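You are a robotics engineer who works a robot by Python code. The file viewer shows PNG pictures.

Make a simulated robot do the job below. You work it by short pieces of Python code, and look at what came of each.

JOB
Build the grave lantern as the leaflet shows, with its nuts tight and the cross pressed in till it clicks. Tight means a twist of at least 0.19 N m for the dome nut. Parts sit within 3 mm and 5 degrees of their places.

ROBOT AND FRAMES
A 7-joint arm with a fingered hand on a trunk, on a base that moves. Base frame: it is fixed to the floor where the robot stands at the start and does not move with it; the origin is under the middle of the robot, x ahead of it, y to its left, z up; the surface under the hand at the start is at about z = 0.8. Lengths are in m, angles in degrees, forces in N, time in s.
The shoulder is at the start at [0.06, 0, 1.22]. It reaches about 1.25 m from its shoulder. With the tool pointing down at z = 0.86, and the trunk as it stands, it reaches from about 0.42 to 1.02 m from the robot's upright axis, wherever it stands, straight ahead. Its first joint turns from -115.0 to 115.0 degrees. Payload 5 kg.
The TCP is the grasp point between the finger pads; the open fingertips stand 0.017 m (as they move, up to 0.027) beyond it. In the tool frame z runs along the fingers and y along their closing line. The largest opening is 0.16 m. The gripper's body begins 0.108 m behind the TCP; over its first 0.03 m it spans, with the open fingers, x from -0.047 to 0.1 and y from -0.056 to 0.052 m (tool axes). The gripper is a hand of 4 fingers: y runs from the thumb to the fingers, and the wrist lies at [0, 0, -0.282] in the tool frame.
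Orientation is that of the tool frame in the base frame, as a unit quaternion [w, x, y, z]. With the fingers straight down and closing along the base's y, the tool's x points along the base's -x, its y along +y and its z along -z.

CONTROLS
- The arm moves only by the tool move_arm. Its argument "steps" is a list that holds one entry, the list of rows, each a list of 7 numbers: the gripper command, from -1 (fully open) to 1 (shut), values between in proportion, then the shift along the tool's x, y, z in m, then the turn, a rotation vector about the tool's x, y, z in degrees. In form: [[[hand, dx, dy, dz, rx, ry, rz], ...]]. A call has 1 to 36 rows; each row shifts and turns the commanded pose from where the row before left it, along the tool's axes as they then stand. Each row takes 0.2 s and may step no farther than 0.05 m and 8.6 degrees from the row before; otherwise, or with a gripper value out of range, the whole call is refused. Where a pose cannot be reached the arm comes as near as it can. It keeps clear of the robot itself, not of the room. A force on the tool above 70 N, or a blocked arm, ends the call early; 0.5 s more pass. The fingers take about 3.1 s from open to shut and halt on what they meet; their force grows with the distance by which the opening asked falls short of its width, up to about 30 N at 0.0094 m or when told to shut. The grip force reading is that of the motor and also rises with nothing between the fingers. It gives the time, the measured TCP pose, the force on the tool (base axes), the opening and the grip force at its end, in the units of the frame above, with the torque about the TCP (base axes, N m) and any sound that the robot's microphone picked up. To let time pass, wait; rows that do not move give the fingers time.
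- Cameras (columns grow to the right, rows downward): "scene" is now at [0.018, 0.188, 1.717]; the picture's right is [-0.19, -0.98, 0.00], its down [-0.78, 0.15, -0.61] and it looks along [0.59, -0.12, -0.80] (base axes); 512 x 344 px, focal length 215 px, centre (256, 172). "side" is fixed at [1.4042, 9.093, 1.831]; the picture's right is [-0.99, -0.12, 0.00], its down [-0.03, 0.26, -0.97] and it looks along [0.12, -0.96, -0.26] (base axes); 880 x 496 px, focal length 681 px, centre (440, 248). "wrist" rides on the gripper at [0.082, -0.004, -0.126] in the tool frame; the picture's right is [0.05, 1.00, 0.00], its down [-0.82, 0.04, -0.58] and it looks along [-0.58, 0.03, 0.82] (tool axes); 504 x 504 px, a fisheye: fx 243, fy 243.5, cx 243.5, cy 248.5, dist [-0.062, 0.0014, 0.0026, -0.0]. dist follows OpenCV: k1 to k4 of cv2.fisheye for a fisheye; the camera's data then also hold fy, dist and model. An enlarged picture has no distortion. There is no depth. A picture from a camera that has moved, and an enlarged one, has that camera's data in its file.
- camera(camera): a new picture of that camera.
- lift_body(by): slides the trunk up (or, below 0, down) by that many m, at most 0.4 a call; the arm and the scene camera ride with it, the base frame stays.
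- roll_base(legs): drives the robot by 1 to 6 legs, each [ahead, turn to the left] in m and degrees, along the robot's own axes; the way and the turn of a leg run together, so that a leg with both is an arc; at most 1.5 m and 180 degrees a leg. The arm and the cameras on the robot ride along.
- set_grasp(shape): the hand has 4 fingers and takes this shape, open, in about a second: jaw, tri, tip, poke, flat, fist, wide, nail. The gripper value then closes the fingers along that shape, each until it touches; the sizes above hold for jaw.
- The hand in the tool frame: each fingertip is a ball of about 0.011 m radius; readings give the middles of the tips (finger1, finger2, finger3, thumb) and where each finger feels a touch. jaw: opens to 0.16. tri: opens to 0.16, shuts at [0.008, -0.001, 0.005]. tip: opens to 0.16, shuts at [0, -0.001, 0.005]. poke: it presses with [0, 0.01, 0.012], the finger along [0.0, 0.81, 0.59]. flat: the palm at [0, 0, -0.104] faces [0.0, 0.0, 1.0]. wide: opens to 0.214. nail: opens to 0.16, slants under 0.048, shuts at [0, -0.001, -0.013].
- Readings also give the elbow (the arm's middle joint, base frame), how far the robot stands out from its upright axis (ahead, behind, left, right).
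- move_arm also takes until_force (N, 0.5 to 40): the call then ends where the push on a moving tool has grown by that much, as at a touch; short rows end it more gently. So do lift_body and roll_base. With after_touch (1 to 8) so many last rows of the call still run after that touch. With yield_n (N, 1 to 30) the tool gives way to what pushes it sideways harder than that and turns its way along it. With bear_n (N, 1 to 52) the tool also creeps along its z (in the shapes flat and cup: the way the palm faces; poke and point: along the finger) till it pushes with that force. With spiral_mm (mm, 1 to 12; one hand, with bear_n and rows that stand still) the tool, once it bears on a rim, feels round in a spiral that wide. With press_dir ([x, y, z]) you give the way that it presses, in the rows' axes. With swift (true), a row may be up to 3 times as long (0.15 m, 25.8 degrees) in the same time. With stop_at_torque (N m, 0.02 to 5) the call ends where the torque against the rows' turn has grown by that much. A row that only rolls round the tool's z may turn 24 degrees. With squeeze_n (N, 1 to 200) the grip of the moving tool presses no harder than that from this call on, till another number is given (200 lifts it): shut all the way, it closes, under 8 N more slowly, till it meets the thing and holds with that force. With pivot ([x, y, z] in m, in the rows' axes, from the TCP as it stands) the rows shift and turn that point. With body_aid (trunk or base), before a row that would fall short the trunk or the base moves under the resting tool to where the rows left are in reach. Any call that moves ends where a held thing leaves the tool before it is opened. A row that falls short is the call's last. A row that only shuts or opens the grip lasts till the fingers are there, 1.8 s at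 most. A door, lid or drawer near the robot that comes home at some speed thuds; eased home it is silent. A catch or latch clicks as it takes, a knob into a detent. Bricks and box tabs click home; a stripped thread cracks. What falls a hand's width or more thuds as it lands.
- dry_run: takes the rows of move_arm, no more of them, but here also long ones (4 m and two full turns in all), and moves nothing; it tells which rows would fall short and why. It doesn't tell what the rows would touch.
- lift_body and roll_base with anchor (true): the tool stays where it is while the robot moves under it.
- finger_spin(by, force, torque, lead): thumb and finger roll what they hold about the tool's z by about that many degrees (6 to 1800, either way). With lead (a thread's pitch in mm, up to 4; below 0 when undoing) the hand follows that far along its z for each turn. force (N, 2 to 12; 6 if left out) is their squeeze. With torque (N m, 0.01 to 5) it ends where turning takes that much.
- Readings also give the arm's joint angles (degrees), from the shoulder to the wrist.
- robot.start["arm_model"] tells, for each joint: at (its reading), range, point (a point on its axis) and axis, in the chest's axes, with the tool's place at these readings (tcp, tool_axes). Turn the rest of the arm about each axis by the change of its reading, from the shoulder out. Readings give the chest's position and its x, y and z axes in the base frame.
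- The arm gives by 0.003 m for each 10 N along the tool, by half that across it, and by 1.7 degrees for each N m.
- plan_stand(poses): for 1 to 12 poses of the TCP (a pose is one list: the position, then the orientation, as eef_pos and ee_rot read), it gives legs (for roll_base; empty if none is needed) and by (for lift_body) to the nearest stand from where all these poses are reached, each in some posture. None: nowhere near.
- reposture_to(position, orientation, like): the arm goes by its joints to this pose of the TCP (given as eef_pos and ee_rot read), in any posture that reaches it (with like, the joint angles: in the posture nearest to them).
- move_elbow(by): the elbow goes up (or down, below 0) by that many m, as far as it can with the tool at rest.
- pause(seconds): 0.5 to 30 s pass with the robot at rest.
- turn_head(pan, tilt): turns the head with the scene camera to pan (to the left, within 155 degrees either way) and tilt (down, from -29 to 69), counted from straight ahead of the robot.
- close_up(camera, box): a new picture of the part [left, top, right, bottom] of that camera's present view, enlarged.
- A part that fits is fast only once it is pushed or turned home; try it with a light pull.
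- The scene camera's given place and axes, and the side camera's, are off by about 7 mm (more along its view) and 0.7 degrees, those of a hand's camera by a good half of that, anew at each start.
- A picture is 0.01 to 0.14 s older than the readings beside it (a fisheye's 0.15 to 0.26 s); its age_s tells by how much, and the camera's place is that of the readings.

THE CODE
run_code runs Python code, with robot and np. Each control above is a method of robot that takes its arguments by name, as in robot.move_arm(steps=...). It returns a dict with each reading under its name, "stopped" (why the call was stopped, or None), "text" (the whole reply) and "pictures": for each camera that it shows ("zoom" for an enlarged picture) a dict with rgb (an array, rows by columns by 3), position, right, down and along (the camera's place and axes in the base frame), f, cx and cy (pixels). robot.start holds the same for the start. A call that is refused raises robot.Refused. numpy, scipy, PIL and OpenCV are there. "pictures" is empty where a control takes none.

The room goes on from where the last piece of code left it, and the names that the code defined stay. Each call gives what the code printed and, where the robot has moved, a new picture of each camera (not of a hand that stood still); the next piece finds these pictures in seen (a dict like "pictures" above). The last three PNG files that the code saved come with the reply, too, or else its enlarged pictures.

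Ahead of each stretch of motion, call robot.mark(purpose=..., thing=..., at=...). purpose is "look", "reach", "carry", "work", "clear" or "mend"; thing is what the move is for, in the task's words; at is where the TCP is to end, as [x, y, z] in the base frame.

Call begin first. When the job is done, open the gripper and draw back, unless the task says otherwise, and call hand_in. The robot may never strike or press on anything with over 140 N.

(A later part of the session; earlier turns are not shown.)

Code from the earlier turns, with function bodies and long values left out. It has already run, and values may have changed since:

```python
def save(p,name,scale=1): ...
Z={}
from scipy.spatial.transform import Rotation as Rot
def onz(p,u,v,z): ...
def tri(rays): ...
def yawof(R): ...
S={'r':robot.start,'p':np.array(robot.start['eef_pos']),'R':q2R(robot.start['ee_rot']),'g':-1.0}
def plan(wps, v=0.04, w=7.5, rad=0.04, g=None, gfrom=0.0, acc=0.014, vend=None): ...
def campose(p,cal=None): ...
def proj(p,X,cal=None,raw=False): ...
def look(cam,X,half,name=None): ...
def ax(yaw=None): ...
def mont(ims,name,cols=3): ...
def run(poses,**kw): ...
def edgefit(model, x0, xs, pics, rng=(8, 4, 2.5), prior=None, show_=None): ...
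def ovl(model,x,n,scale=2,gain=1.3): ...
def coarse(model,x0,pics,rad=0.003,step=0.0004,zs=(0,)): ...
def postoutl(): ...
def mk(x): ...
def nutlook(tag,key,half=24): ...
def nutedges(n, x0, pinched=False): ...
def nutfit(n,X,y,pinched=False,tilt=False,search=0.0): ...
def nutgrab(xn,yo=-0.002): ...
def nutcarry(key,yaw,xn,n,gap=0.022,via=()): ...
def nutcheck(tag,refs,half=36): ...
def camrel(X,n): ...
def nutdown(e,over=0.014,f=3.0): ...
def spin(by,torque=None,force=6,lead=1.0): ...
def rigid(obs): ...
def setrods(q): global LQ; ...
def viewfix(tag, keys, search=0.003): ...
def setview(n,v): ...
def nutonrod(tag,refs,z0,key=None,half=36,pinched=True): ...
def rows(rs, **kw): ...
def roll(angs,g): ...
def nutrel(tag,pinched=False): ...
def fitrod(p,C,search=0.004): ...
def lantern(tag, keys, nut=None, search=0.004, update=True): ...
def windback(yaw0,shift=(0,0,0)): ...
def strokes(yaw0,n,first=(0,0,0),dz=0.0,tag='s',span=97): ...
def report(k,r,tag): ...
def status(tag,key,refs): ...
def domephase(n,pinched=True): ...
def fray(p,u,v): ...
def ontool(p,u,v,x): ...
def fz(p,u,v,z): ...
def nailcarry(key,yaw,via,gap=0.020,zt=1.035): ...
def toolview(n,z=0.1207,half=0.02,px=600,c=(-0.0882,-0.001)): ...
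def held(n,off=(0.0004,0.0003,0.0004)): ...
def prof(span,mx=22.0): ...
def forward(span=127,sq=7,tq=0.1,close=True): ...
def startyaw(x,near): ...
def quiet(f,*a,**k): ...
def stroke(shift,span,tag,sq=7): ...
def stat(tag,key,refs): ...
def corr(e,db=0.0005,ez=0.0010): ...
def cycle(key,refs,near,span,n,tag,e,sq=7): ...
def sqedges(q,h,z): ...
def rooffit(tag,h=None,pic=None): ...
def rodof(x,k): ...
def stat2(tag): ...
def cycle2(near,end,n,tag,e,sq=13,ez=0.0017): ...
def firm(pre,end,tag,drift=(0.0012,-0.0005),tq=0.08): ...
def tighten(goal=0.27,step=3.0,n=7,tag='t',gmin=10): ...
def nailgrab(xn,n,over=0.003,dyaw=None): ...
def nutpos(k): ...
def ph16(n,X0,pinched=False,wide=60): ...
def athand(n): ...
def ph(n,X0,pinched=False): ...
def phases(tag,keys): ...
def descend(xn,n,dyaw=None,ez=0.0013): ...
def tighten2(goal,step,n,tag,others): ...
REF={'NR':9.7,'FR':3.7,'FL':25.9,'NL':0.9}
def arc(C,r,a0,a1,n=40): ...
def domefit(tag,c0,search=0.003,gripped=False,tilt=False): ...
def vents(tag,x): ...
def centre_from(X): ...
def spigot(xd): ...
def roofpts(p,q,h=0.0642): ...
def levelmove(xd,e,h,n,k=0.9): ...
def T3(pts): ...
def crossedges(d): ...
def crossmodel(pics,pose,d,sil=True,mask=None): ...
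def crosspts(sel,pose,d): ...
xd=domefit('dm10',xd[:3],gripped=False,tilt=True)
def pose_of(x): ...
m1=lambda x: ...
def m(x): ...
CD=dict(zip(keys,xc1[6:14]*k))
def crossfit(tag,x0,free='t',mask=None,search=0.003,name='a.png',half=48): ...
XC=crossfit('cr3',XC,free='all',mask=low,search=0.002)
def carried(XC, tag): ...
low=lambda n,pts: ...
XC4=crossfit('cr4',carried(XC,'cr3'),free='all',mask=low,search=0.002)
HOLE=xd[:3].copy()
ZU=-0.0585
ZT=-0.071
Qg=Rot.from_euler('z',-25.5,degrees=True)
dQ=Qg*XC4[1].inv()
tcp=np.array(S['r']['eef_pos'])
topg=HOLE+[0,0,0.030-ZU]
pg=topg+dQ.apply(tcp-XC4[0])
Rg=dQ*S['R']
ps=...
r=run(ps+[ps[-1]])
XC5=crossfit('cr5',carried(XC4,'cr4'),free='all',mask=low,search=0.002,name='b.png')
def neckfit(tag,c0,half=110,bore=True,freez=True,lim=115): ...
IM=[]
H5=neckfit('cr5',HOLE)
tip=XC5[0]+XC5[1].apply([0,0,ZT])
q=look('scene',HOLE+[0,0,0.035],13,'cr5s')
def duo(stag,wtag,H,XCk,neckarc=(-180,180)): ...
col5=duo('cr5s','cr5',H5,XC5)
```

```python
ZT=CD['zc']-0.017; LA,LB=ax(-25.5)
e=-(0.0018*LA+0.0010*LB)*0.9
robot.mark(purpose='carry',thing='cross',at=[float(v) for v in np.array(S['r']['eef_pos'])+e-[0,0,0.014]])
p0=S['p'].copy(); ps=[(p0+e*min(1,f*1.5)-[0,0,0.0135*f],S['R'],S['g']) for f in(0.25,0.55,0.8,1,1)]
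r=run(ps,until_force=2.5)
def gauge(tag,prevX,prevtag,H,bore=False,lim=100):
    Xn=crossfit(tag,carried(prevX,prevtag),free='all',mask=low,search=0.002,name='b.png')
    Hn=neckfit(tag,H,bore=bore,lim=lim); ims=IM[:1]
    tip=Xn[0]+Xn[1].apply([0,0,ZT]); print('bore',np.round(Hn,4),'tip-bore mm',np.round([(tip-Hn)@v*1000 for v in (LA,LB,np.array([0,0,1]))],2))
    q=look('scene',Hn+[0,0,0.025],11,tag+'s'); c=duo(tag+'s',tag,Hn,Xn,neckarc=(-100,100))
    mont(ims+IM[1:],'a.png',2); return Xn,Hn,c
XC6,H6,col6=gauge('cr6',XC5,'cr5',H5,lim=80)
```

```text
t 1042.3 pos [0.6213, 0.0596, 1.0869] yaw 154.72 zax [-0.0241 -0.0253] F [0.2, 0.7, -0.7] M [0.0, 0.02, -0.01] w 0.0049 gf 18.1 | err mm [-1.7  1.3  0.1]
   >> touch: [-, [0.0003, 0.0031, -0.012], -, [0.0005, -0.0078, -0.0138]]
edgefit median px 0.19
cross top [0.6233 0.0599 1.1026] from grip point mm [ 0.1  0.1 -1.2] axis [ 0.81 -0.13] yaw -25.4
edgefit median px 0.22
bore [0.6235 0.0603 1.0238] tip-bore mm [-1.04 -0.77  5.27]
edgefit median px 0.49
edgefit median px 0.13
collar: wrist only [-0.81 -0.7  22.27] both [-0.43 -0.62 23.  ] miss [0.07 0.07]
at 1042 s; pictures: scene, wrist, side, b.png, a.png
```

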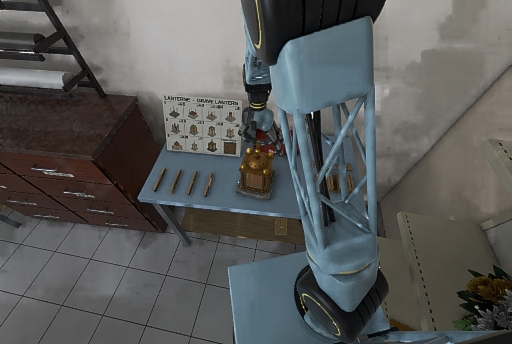

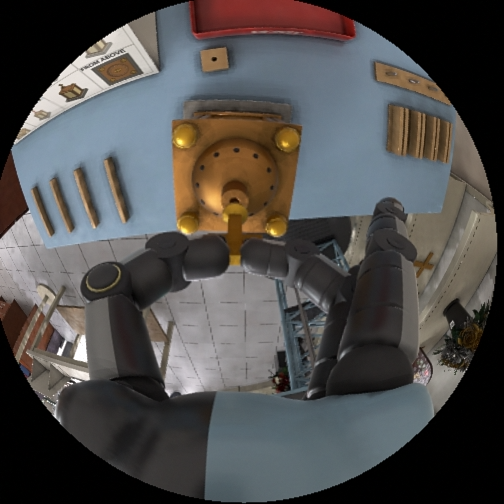

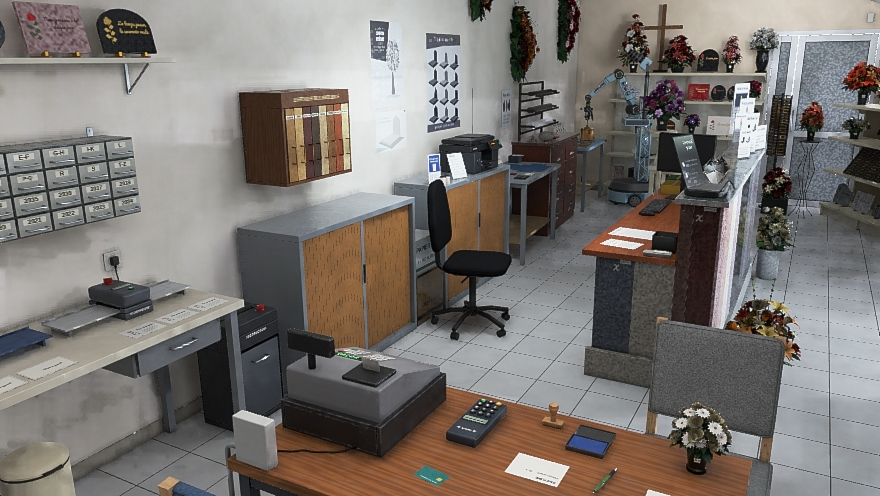

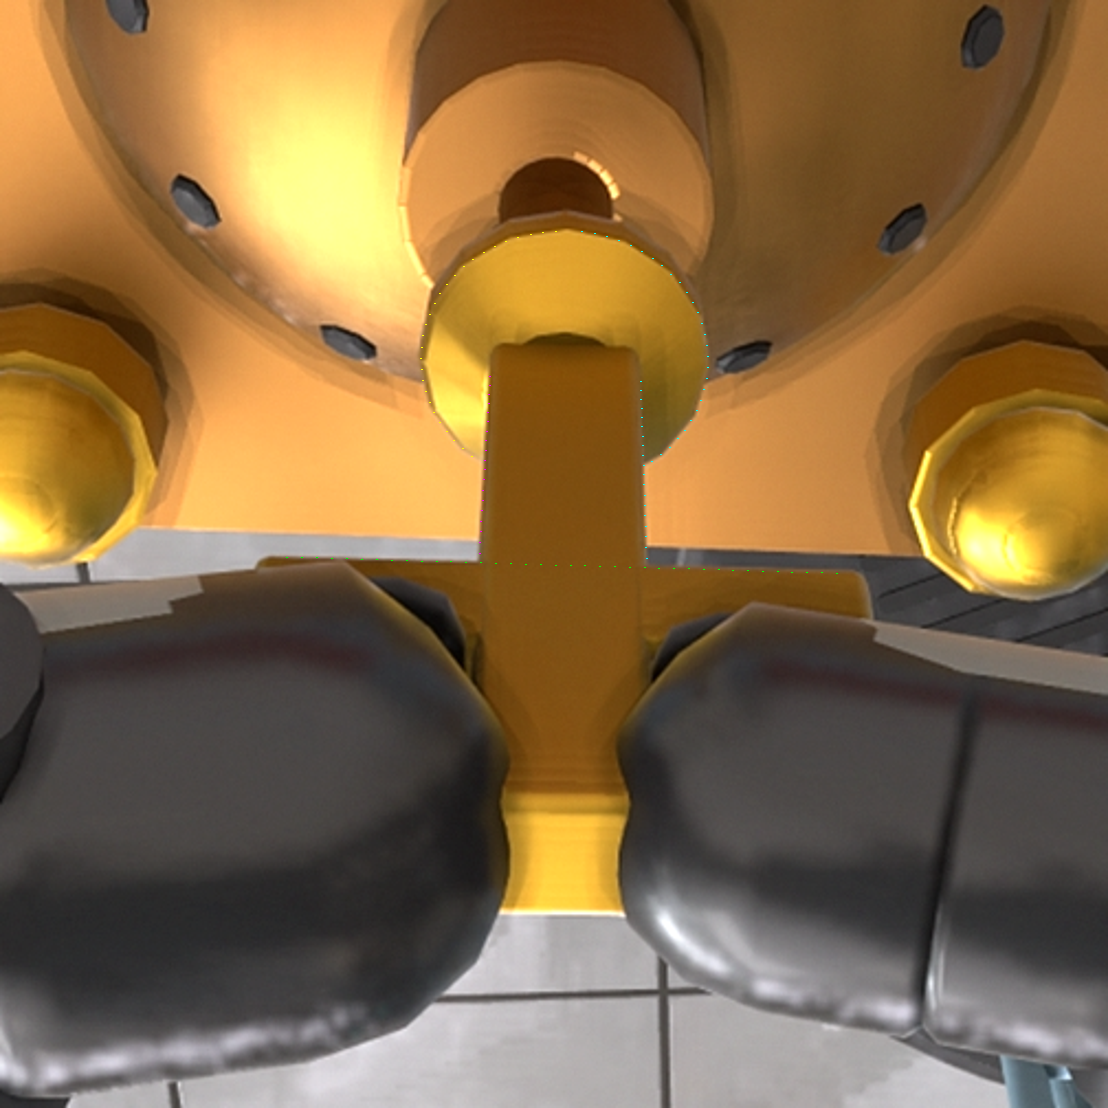

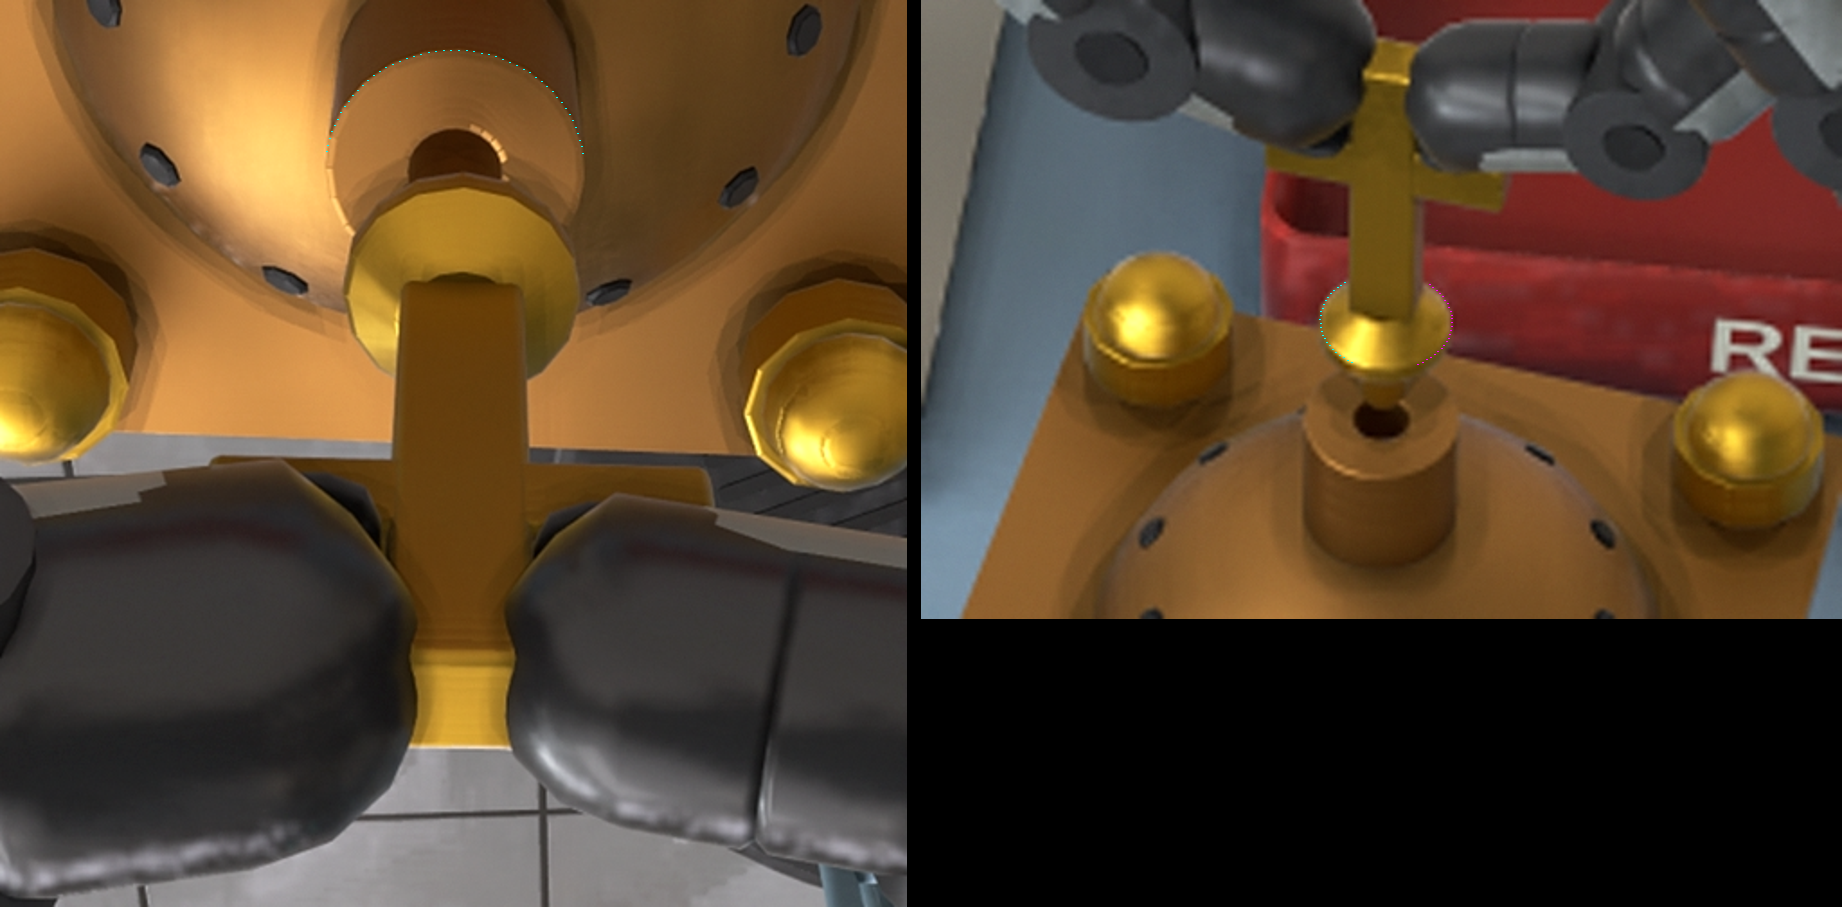

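```python
e=0.0005*LA+0.0005*LB
robot.mark(purpose='carry',thing='cross',at=[float(v) for v in np.array(S['r']['eef_pos'])+e-[0,0,0.020]])
p0=S['p'].copy(); hs=np.arange(1,11)*0.002
ps=[(p0+e*min(1,h/0.004)-[0,0,h],S['R'],S['g']) for h in hs]
r=run(ps,until_force=4); print(r['stopped'])
XC7,H7,col7=gauge('cr7',XC6,'cr6',H6,lim=60)
```

```text
t 1045.0 pos [0.6218, 0.0573, 1.0704] yaw 154.72 zax [-0.0241 -0.0253] F [-1.7, 0.0, -0.5] M [0.03, 0.02, 0.01] w 0.0015 gf 18.1 | err mm [-1.9 -1.3  0. ]
   >> touch: [-, [-0.0004, 0.0025, -0.0032], -, [0.0005, -0.0086, -0.0031]]
   >> heard: snap
   >> stopped in row 10: the force on the tool changed by as much as was asked; the commanded pose now lies on the row's line, as far along as the tool got
stopped in row 10: the force on the tool changed by as much as was asked; the commanded pose now lies on the row's line, as far along as the tool got
edgefit median px 0.20
cross top [0.6239 0.0609 1.0838] from grip point mm [ 0.3 -1.   1.4] axis [ 0.19 -0.1 ] yaw -25.1
edgefit median px 0.34
bore [0.6199 0.0627 1.023 ] tip-bore mm [  4.06   0.07 -12.75]
edgefit median px 0.36
edgefit median px 0.12
collar: wrist only [4.13 0.06 4.25] both [4.23 0.69 4.66] miss [0.63 0.63]
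at 1045 s; pictures: scene, wrist, side, b.png, a.png
```

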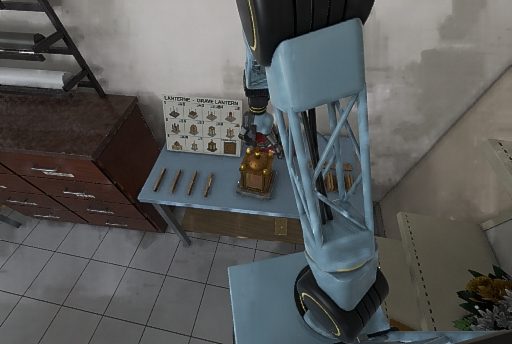

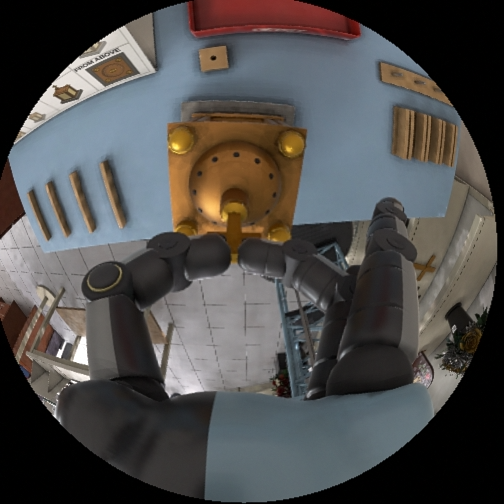

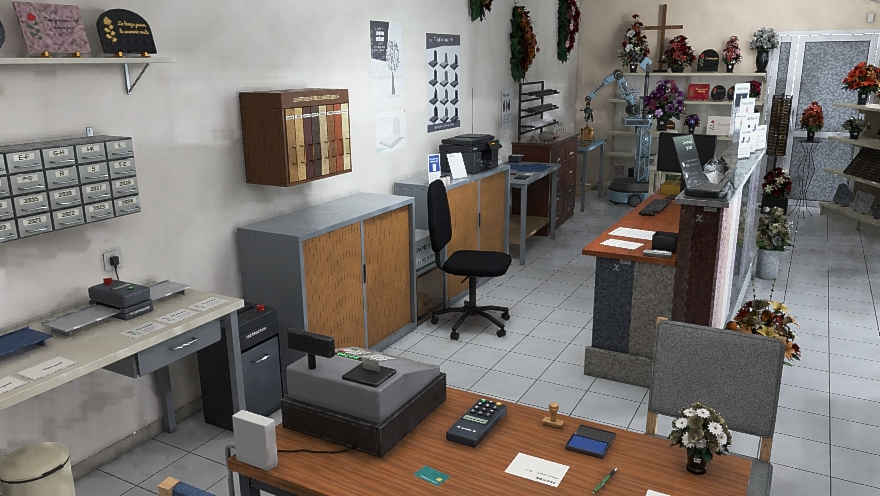

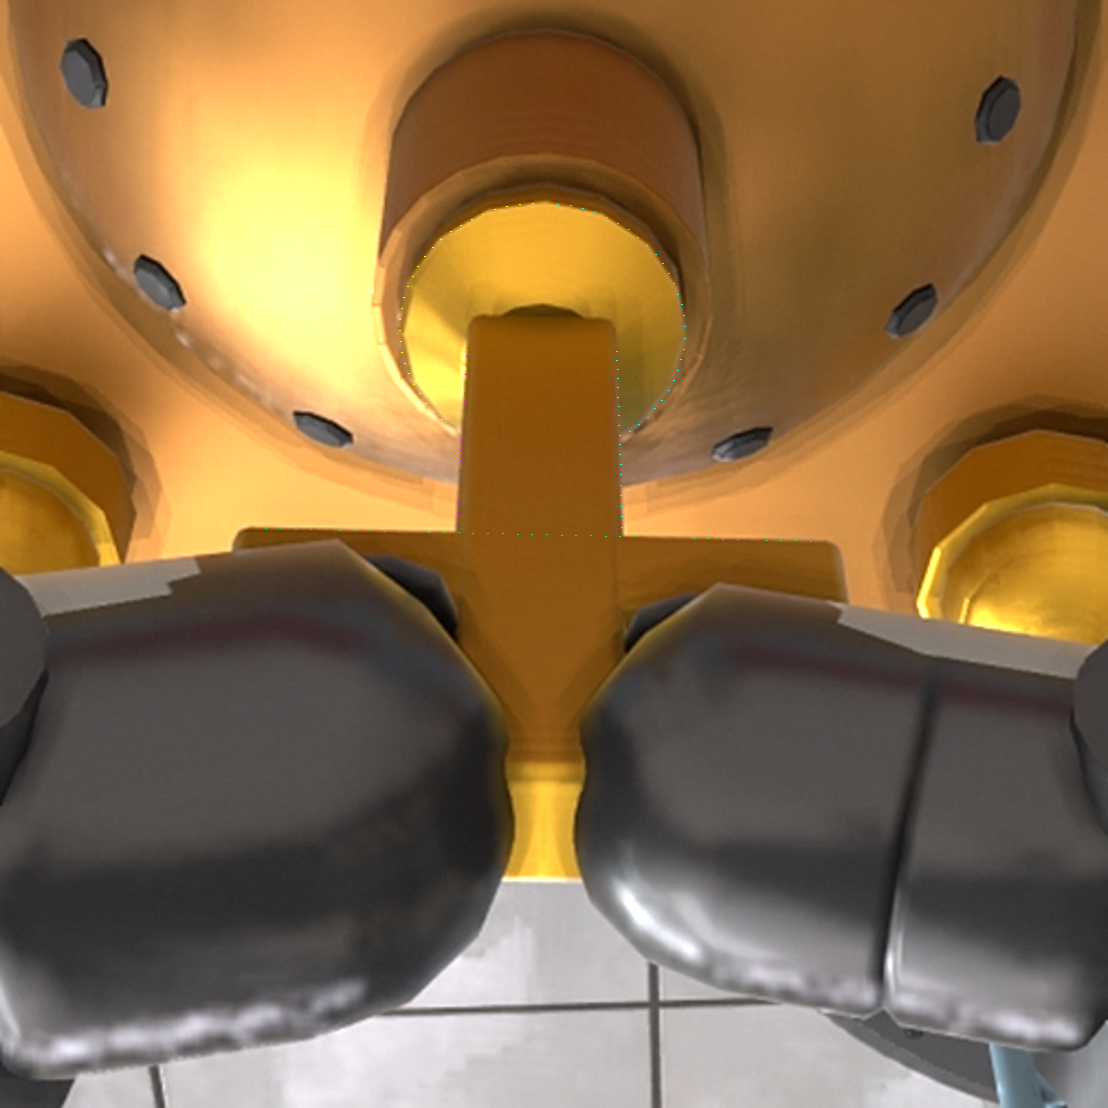

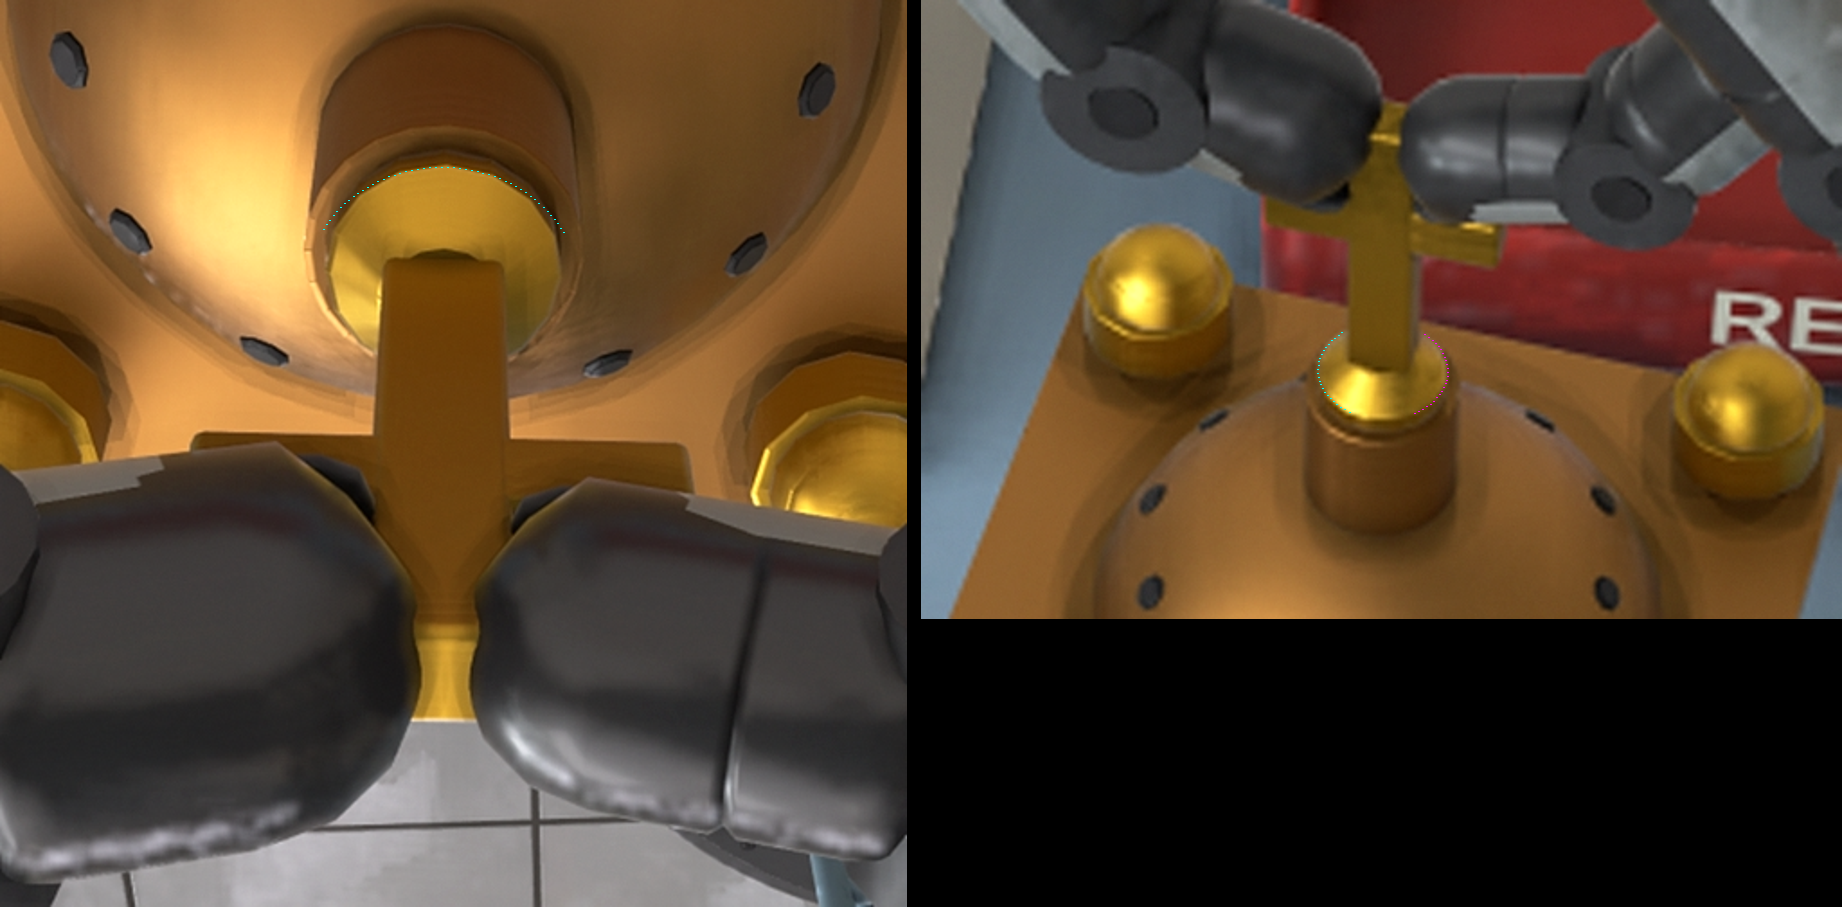

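```python
def neckfit2(tag,c0,lim=105):
    az=np.degrees(np.arctan2(*(campose(Z[tag])[0]-c0)[1::-1]))
    m=lambda c:[(tag,arc(c[:3],0.012,az-lim,az+lim,50)),(tag+'w',arc(c[:3]-[0,0,0.0562],0.0461,az-75,az+75,60)),(tag,arc(c[:3]-[0,0,0.0222],0.012,az-50,az+50,15))]
    x=edgefit(m,np.array(c0,float),[.001]*3,[tag,tag+'w'],rng=(7,4,3)); IM[:]=[ovl(m,x,n,1.8,1.1) for n in(tag,tag+'w')]; return x
col=XC7[0]+XC7[1].apply([0,0,CD['zc']])
H7=neckfit2('cr7',col-[0,0,0.003]); print(H7,'collar rim - neck top mm',np.round((col-H7)*1000,2)); ims=IM[:]
c=duo('cr7s','cr7',H7,XC7,neckarc=(-100,100)); mont(ims+IM,'a.png',2)
# the same measure for the cross as it sat in its block
p=Z['cr3']; s=2.2; c3=XC[0]+XC[1].apply([0,0,CD['zc']])
for dz in(0.002,0.003,0.004): print(dz,np.linalg.norm(onz(p,294/s,31/s,c3[2]-dz)-onz(p,899/s,58/s,c3[2]-dz)))
X=phases('ph_c7',['FL','FR'])
```

```text
edgefit median px 0.21
[0.6245 0.0606 1.0257] collar rim - neck top mm [-0.76  0.38  1.59]
edgefit median px 0.41
edgefit median px 0.13
collar: wrist only [-0.85  0.01  1.59] both [-0.16 -0.03  2.85] miss [0.05 0.05]
0.002 0.03983896452363875
0.003 0.04007450604454921
0.004 0.04031004756545966
   t 1045.0 frame 0.2 corner angles {'FL': 26.6, 'FR': 4.5}
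at 1045 s; pictures: a.png
```

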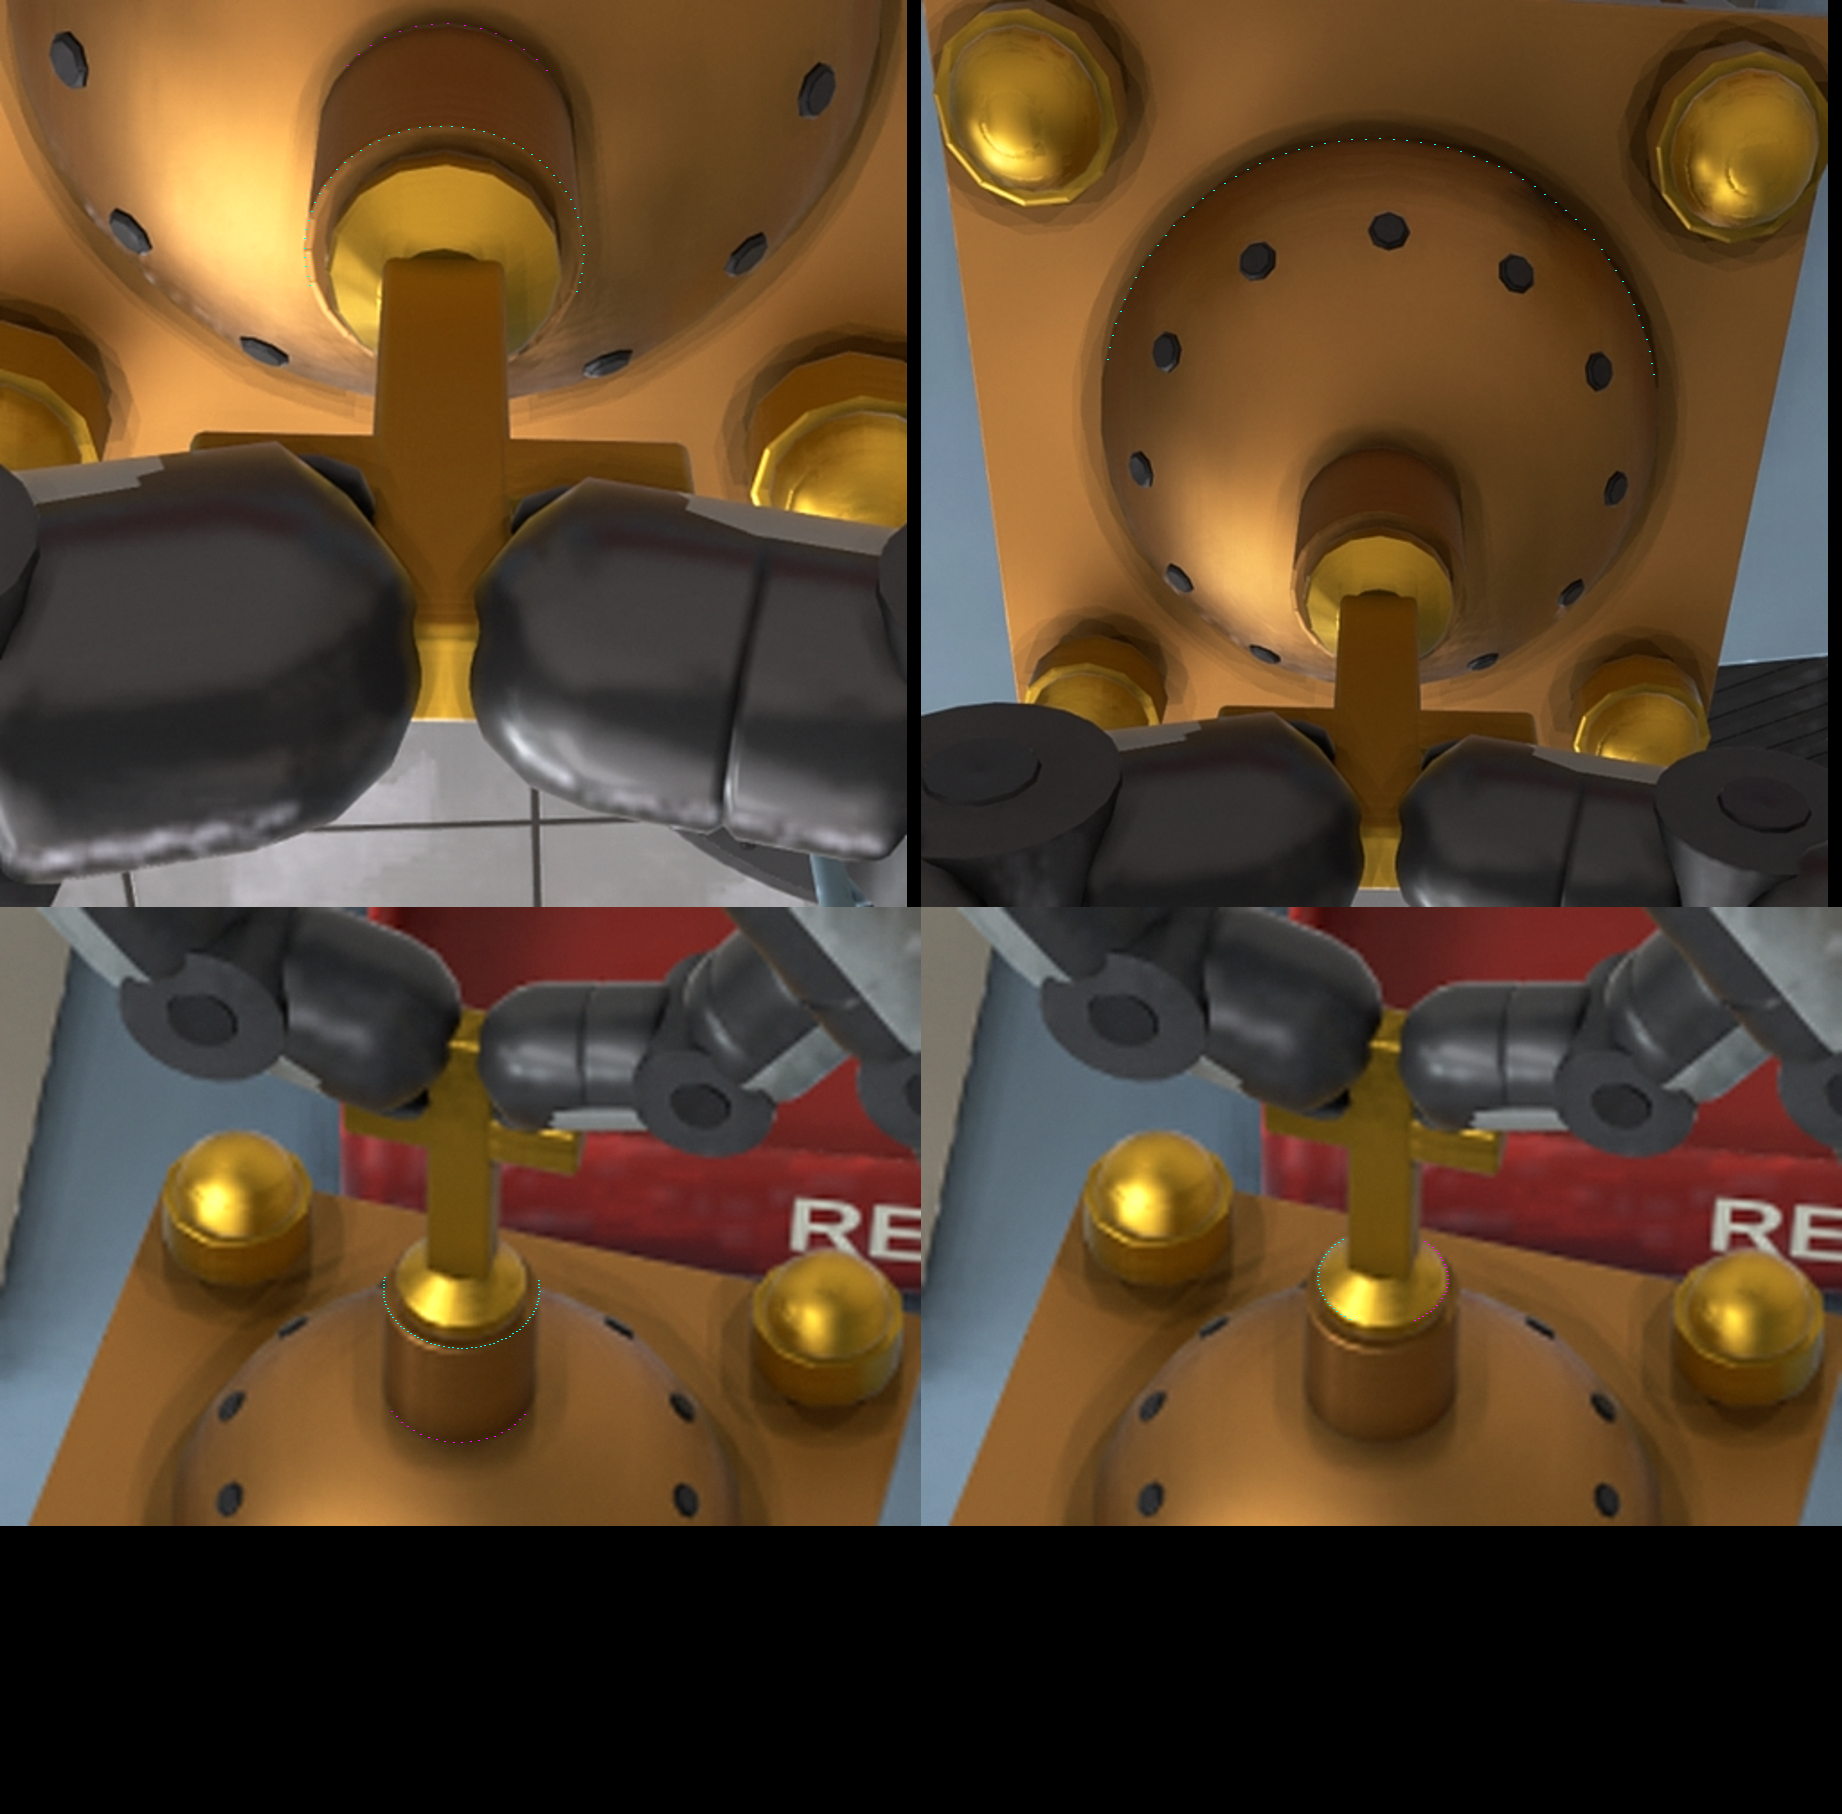

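```python
robot.mark(purpose='work',thing='cross',at=[0.6218,0.0573,1.073])
p0=S['p'].copy(); pSeat=p0.copy(); ps=[(p0+[0,0,h],S['R'],S['g']) for h in(0.001,0.002,0.003,0.003,0.003)]
r=run(ps,until_force=3); print(r['stopped'])
def state(tag,prevX,prevtag):
    Xn=crossfit(tag,carried(prevX,prevtag),free='all',mask=low,search=0.002,name='b.png'); col=Xn[0]+Xn[1].apply([0,0,CD['zc']])
    look('wrist',col-[0,0,0.033],68,tag+'w'); Hn=neckfit2(tag,col-[0,0,0.002]); ims=IM[:]
    print('neck',np.round(Hn,4),'collar rim - neck top mm',np.round((col-Hn)*1000,2))
    look('scene',H7+[0,0,0.025],11,tag+'s'); duo(tag+'s',tag,Hn,Xn,neckarc=(-100,100)); print('scene shift',np.round(Z[tag+'s']['dp']*1000,2))
    mont(ims+IM,'a.png',2); return Xn,Hn
print('scene shift before',np.round(Z['cr7s']['dp']*1000,2))
XC8,H8=state('cr8',XC7,'cr7')
X=phases('ph_c8',['FL','FR']); print([np.round(X[k][:3]-H8,4) for k in X])
```

```text
t 1046.1 pos [0.623, 0.0585, 1.073] yaw 154.72 zax [-0.0241 -0.0253] F [0.6, 1.7, -3.3] M [0.04, 0.01, 0.01] w 0.0009 gf 18.1 | err mm [-0.7 -0.1 -0.4]
   >> mean force: [-0.31, -0.11, -3.31]
   >> touch: [-, [-0.0003, 0.0014, -0.0028], -, [-0.0003, -0.0073, -0.0033]]
None
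scene shift before [-0.73  0.05 -0.55]
edgefit median px 0.19
cross top [0.6253 0.0604 1.0852] from grip point mm [ 0.2 -0.9  1.2] axis [0.97 0.11] yaw -25.1
edgefit median px 0.60
neck [0.6243 0.06   1.0251] collar rim - neck top mm [0.06 0.22 3.6 ]
edgefit median px 0.43
edgefit median px 0.10
collar: wrist only [-0.04  0.23  3.6 ] both [-0.34  0.16  3.  ] miss [0.06 0.06]
scene shift [-1.97 -0.43 -1.41]
   t 1046.1 frame 0.1 corner angles {'FL': 26.6, 'FR': 4.6}
[array([ 0.0676,  0.023 , -0.0523]), array([ 0.024 , -0.0668, -0.0522])]
at 1046 s; pictures: scene, wrist, side, b.png, a.png
```

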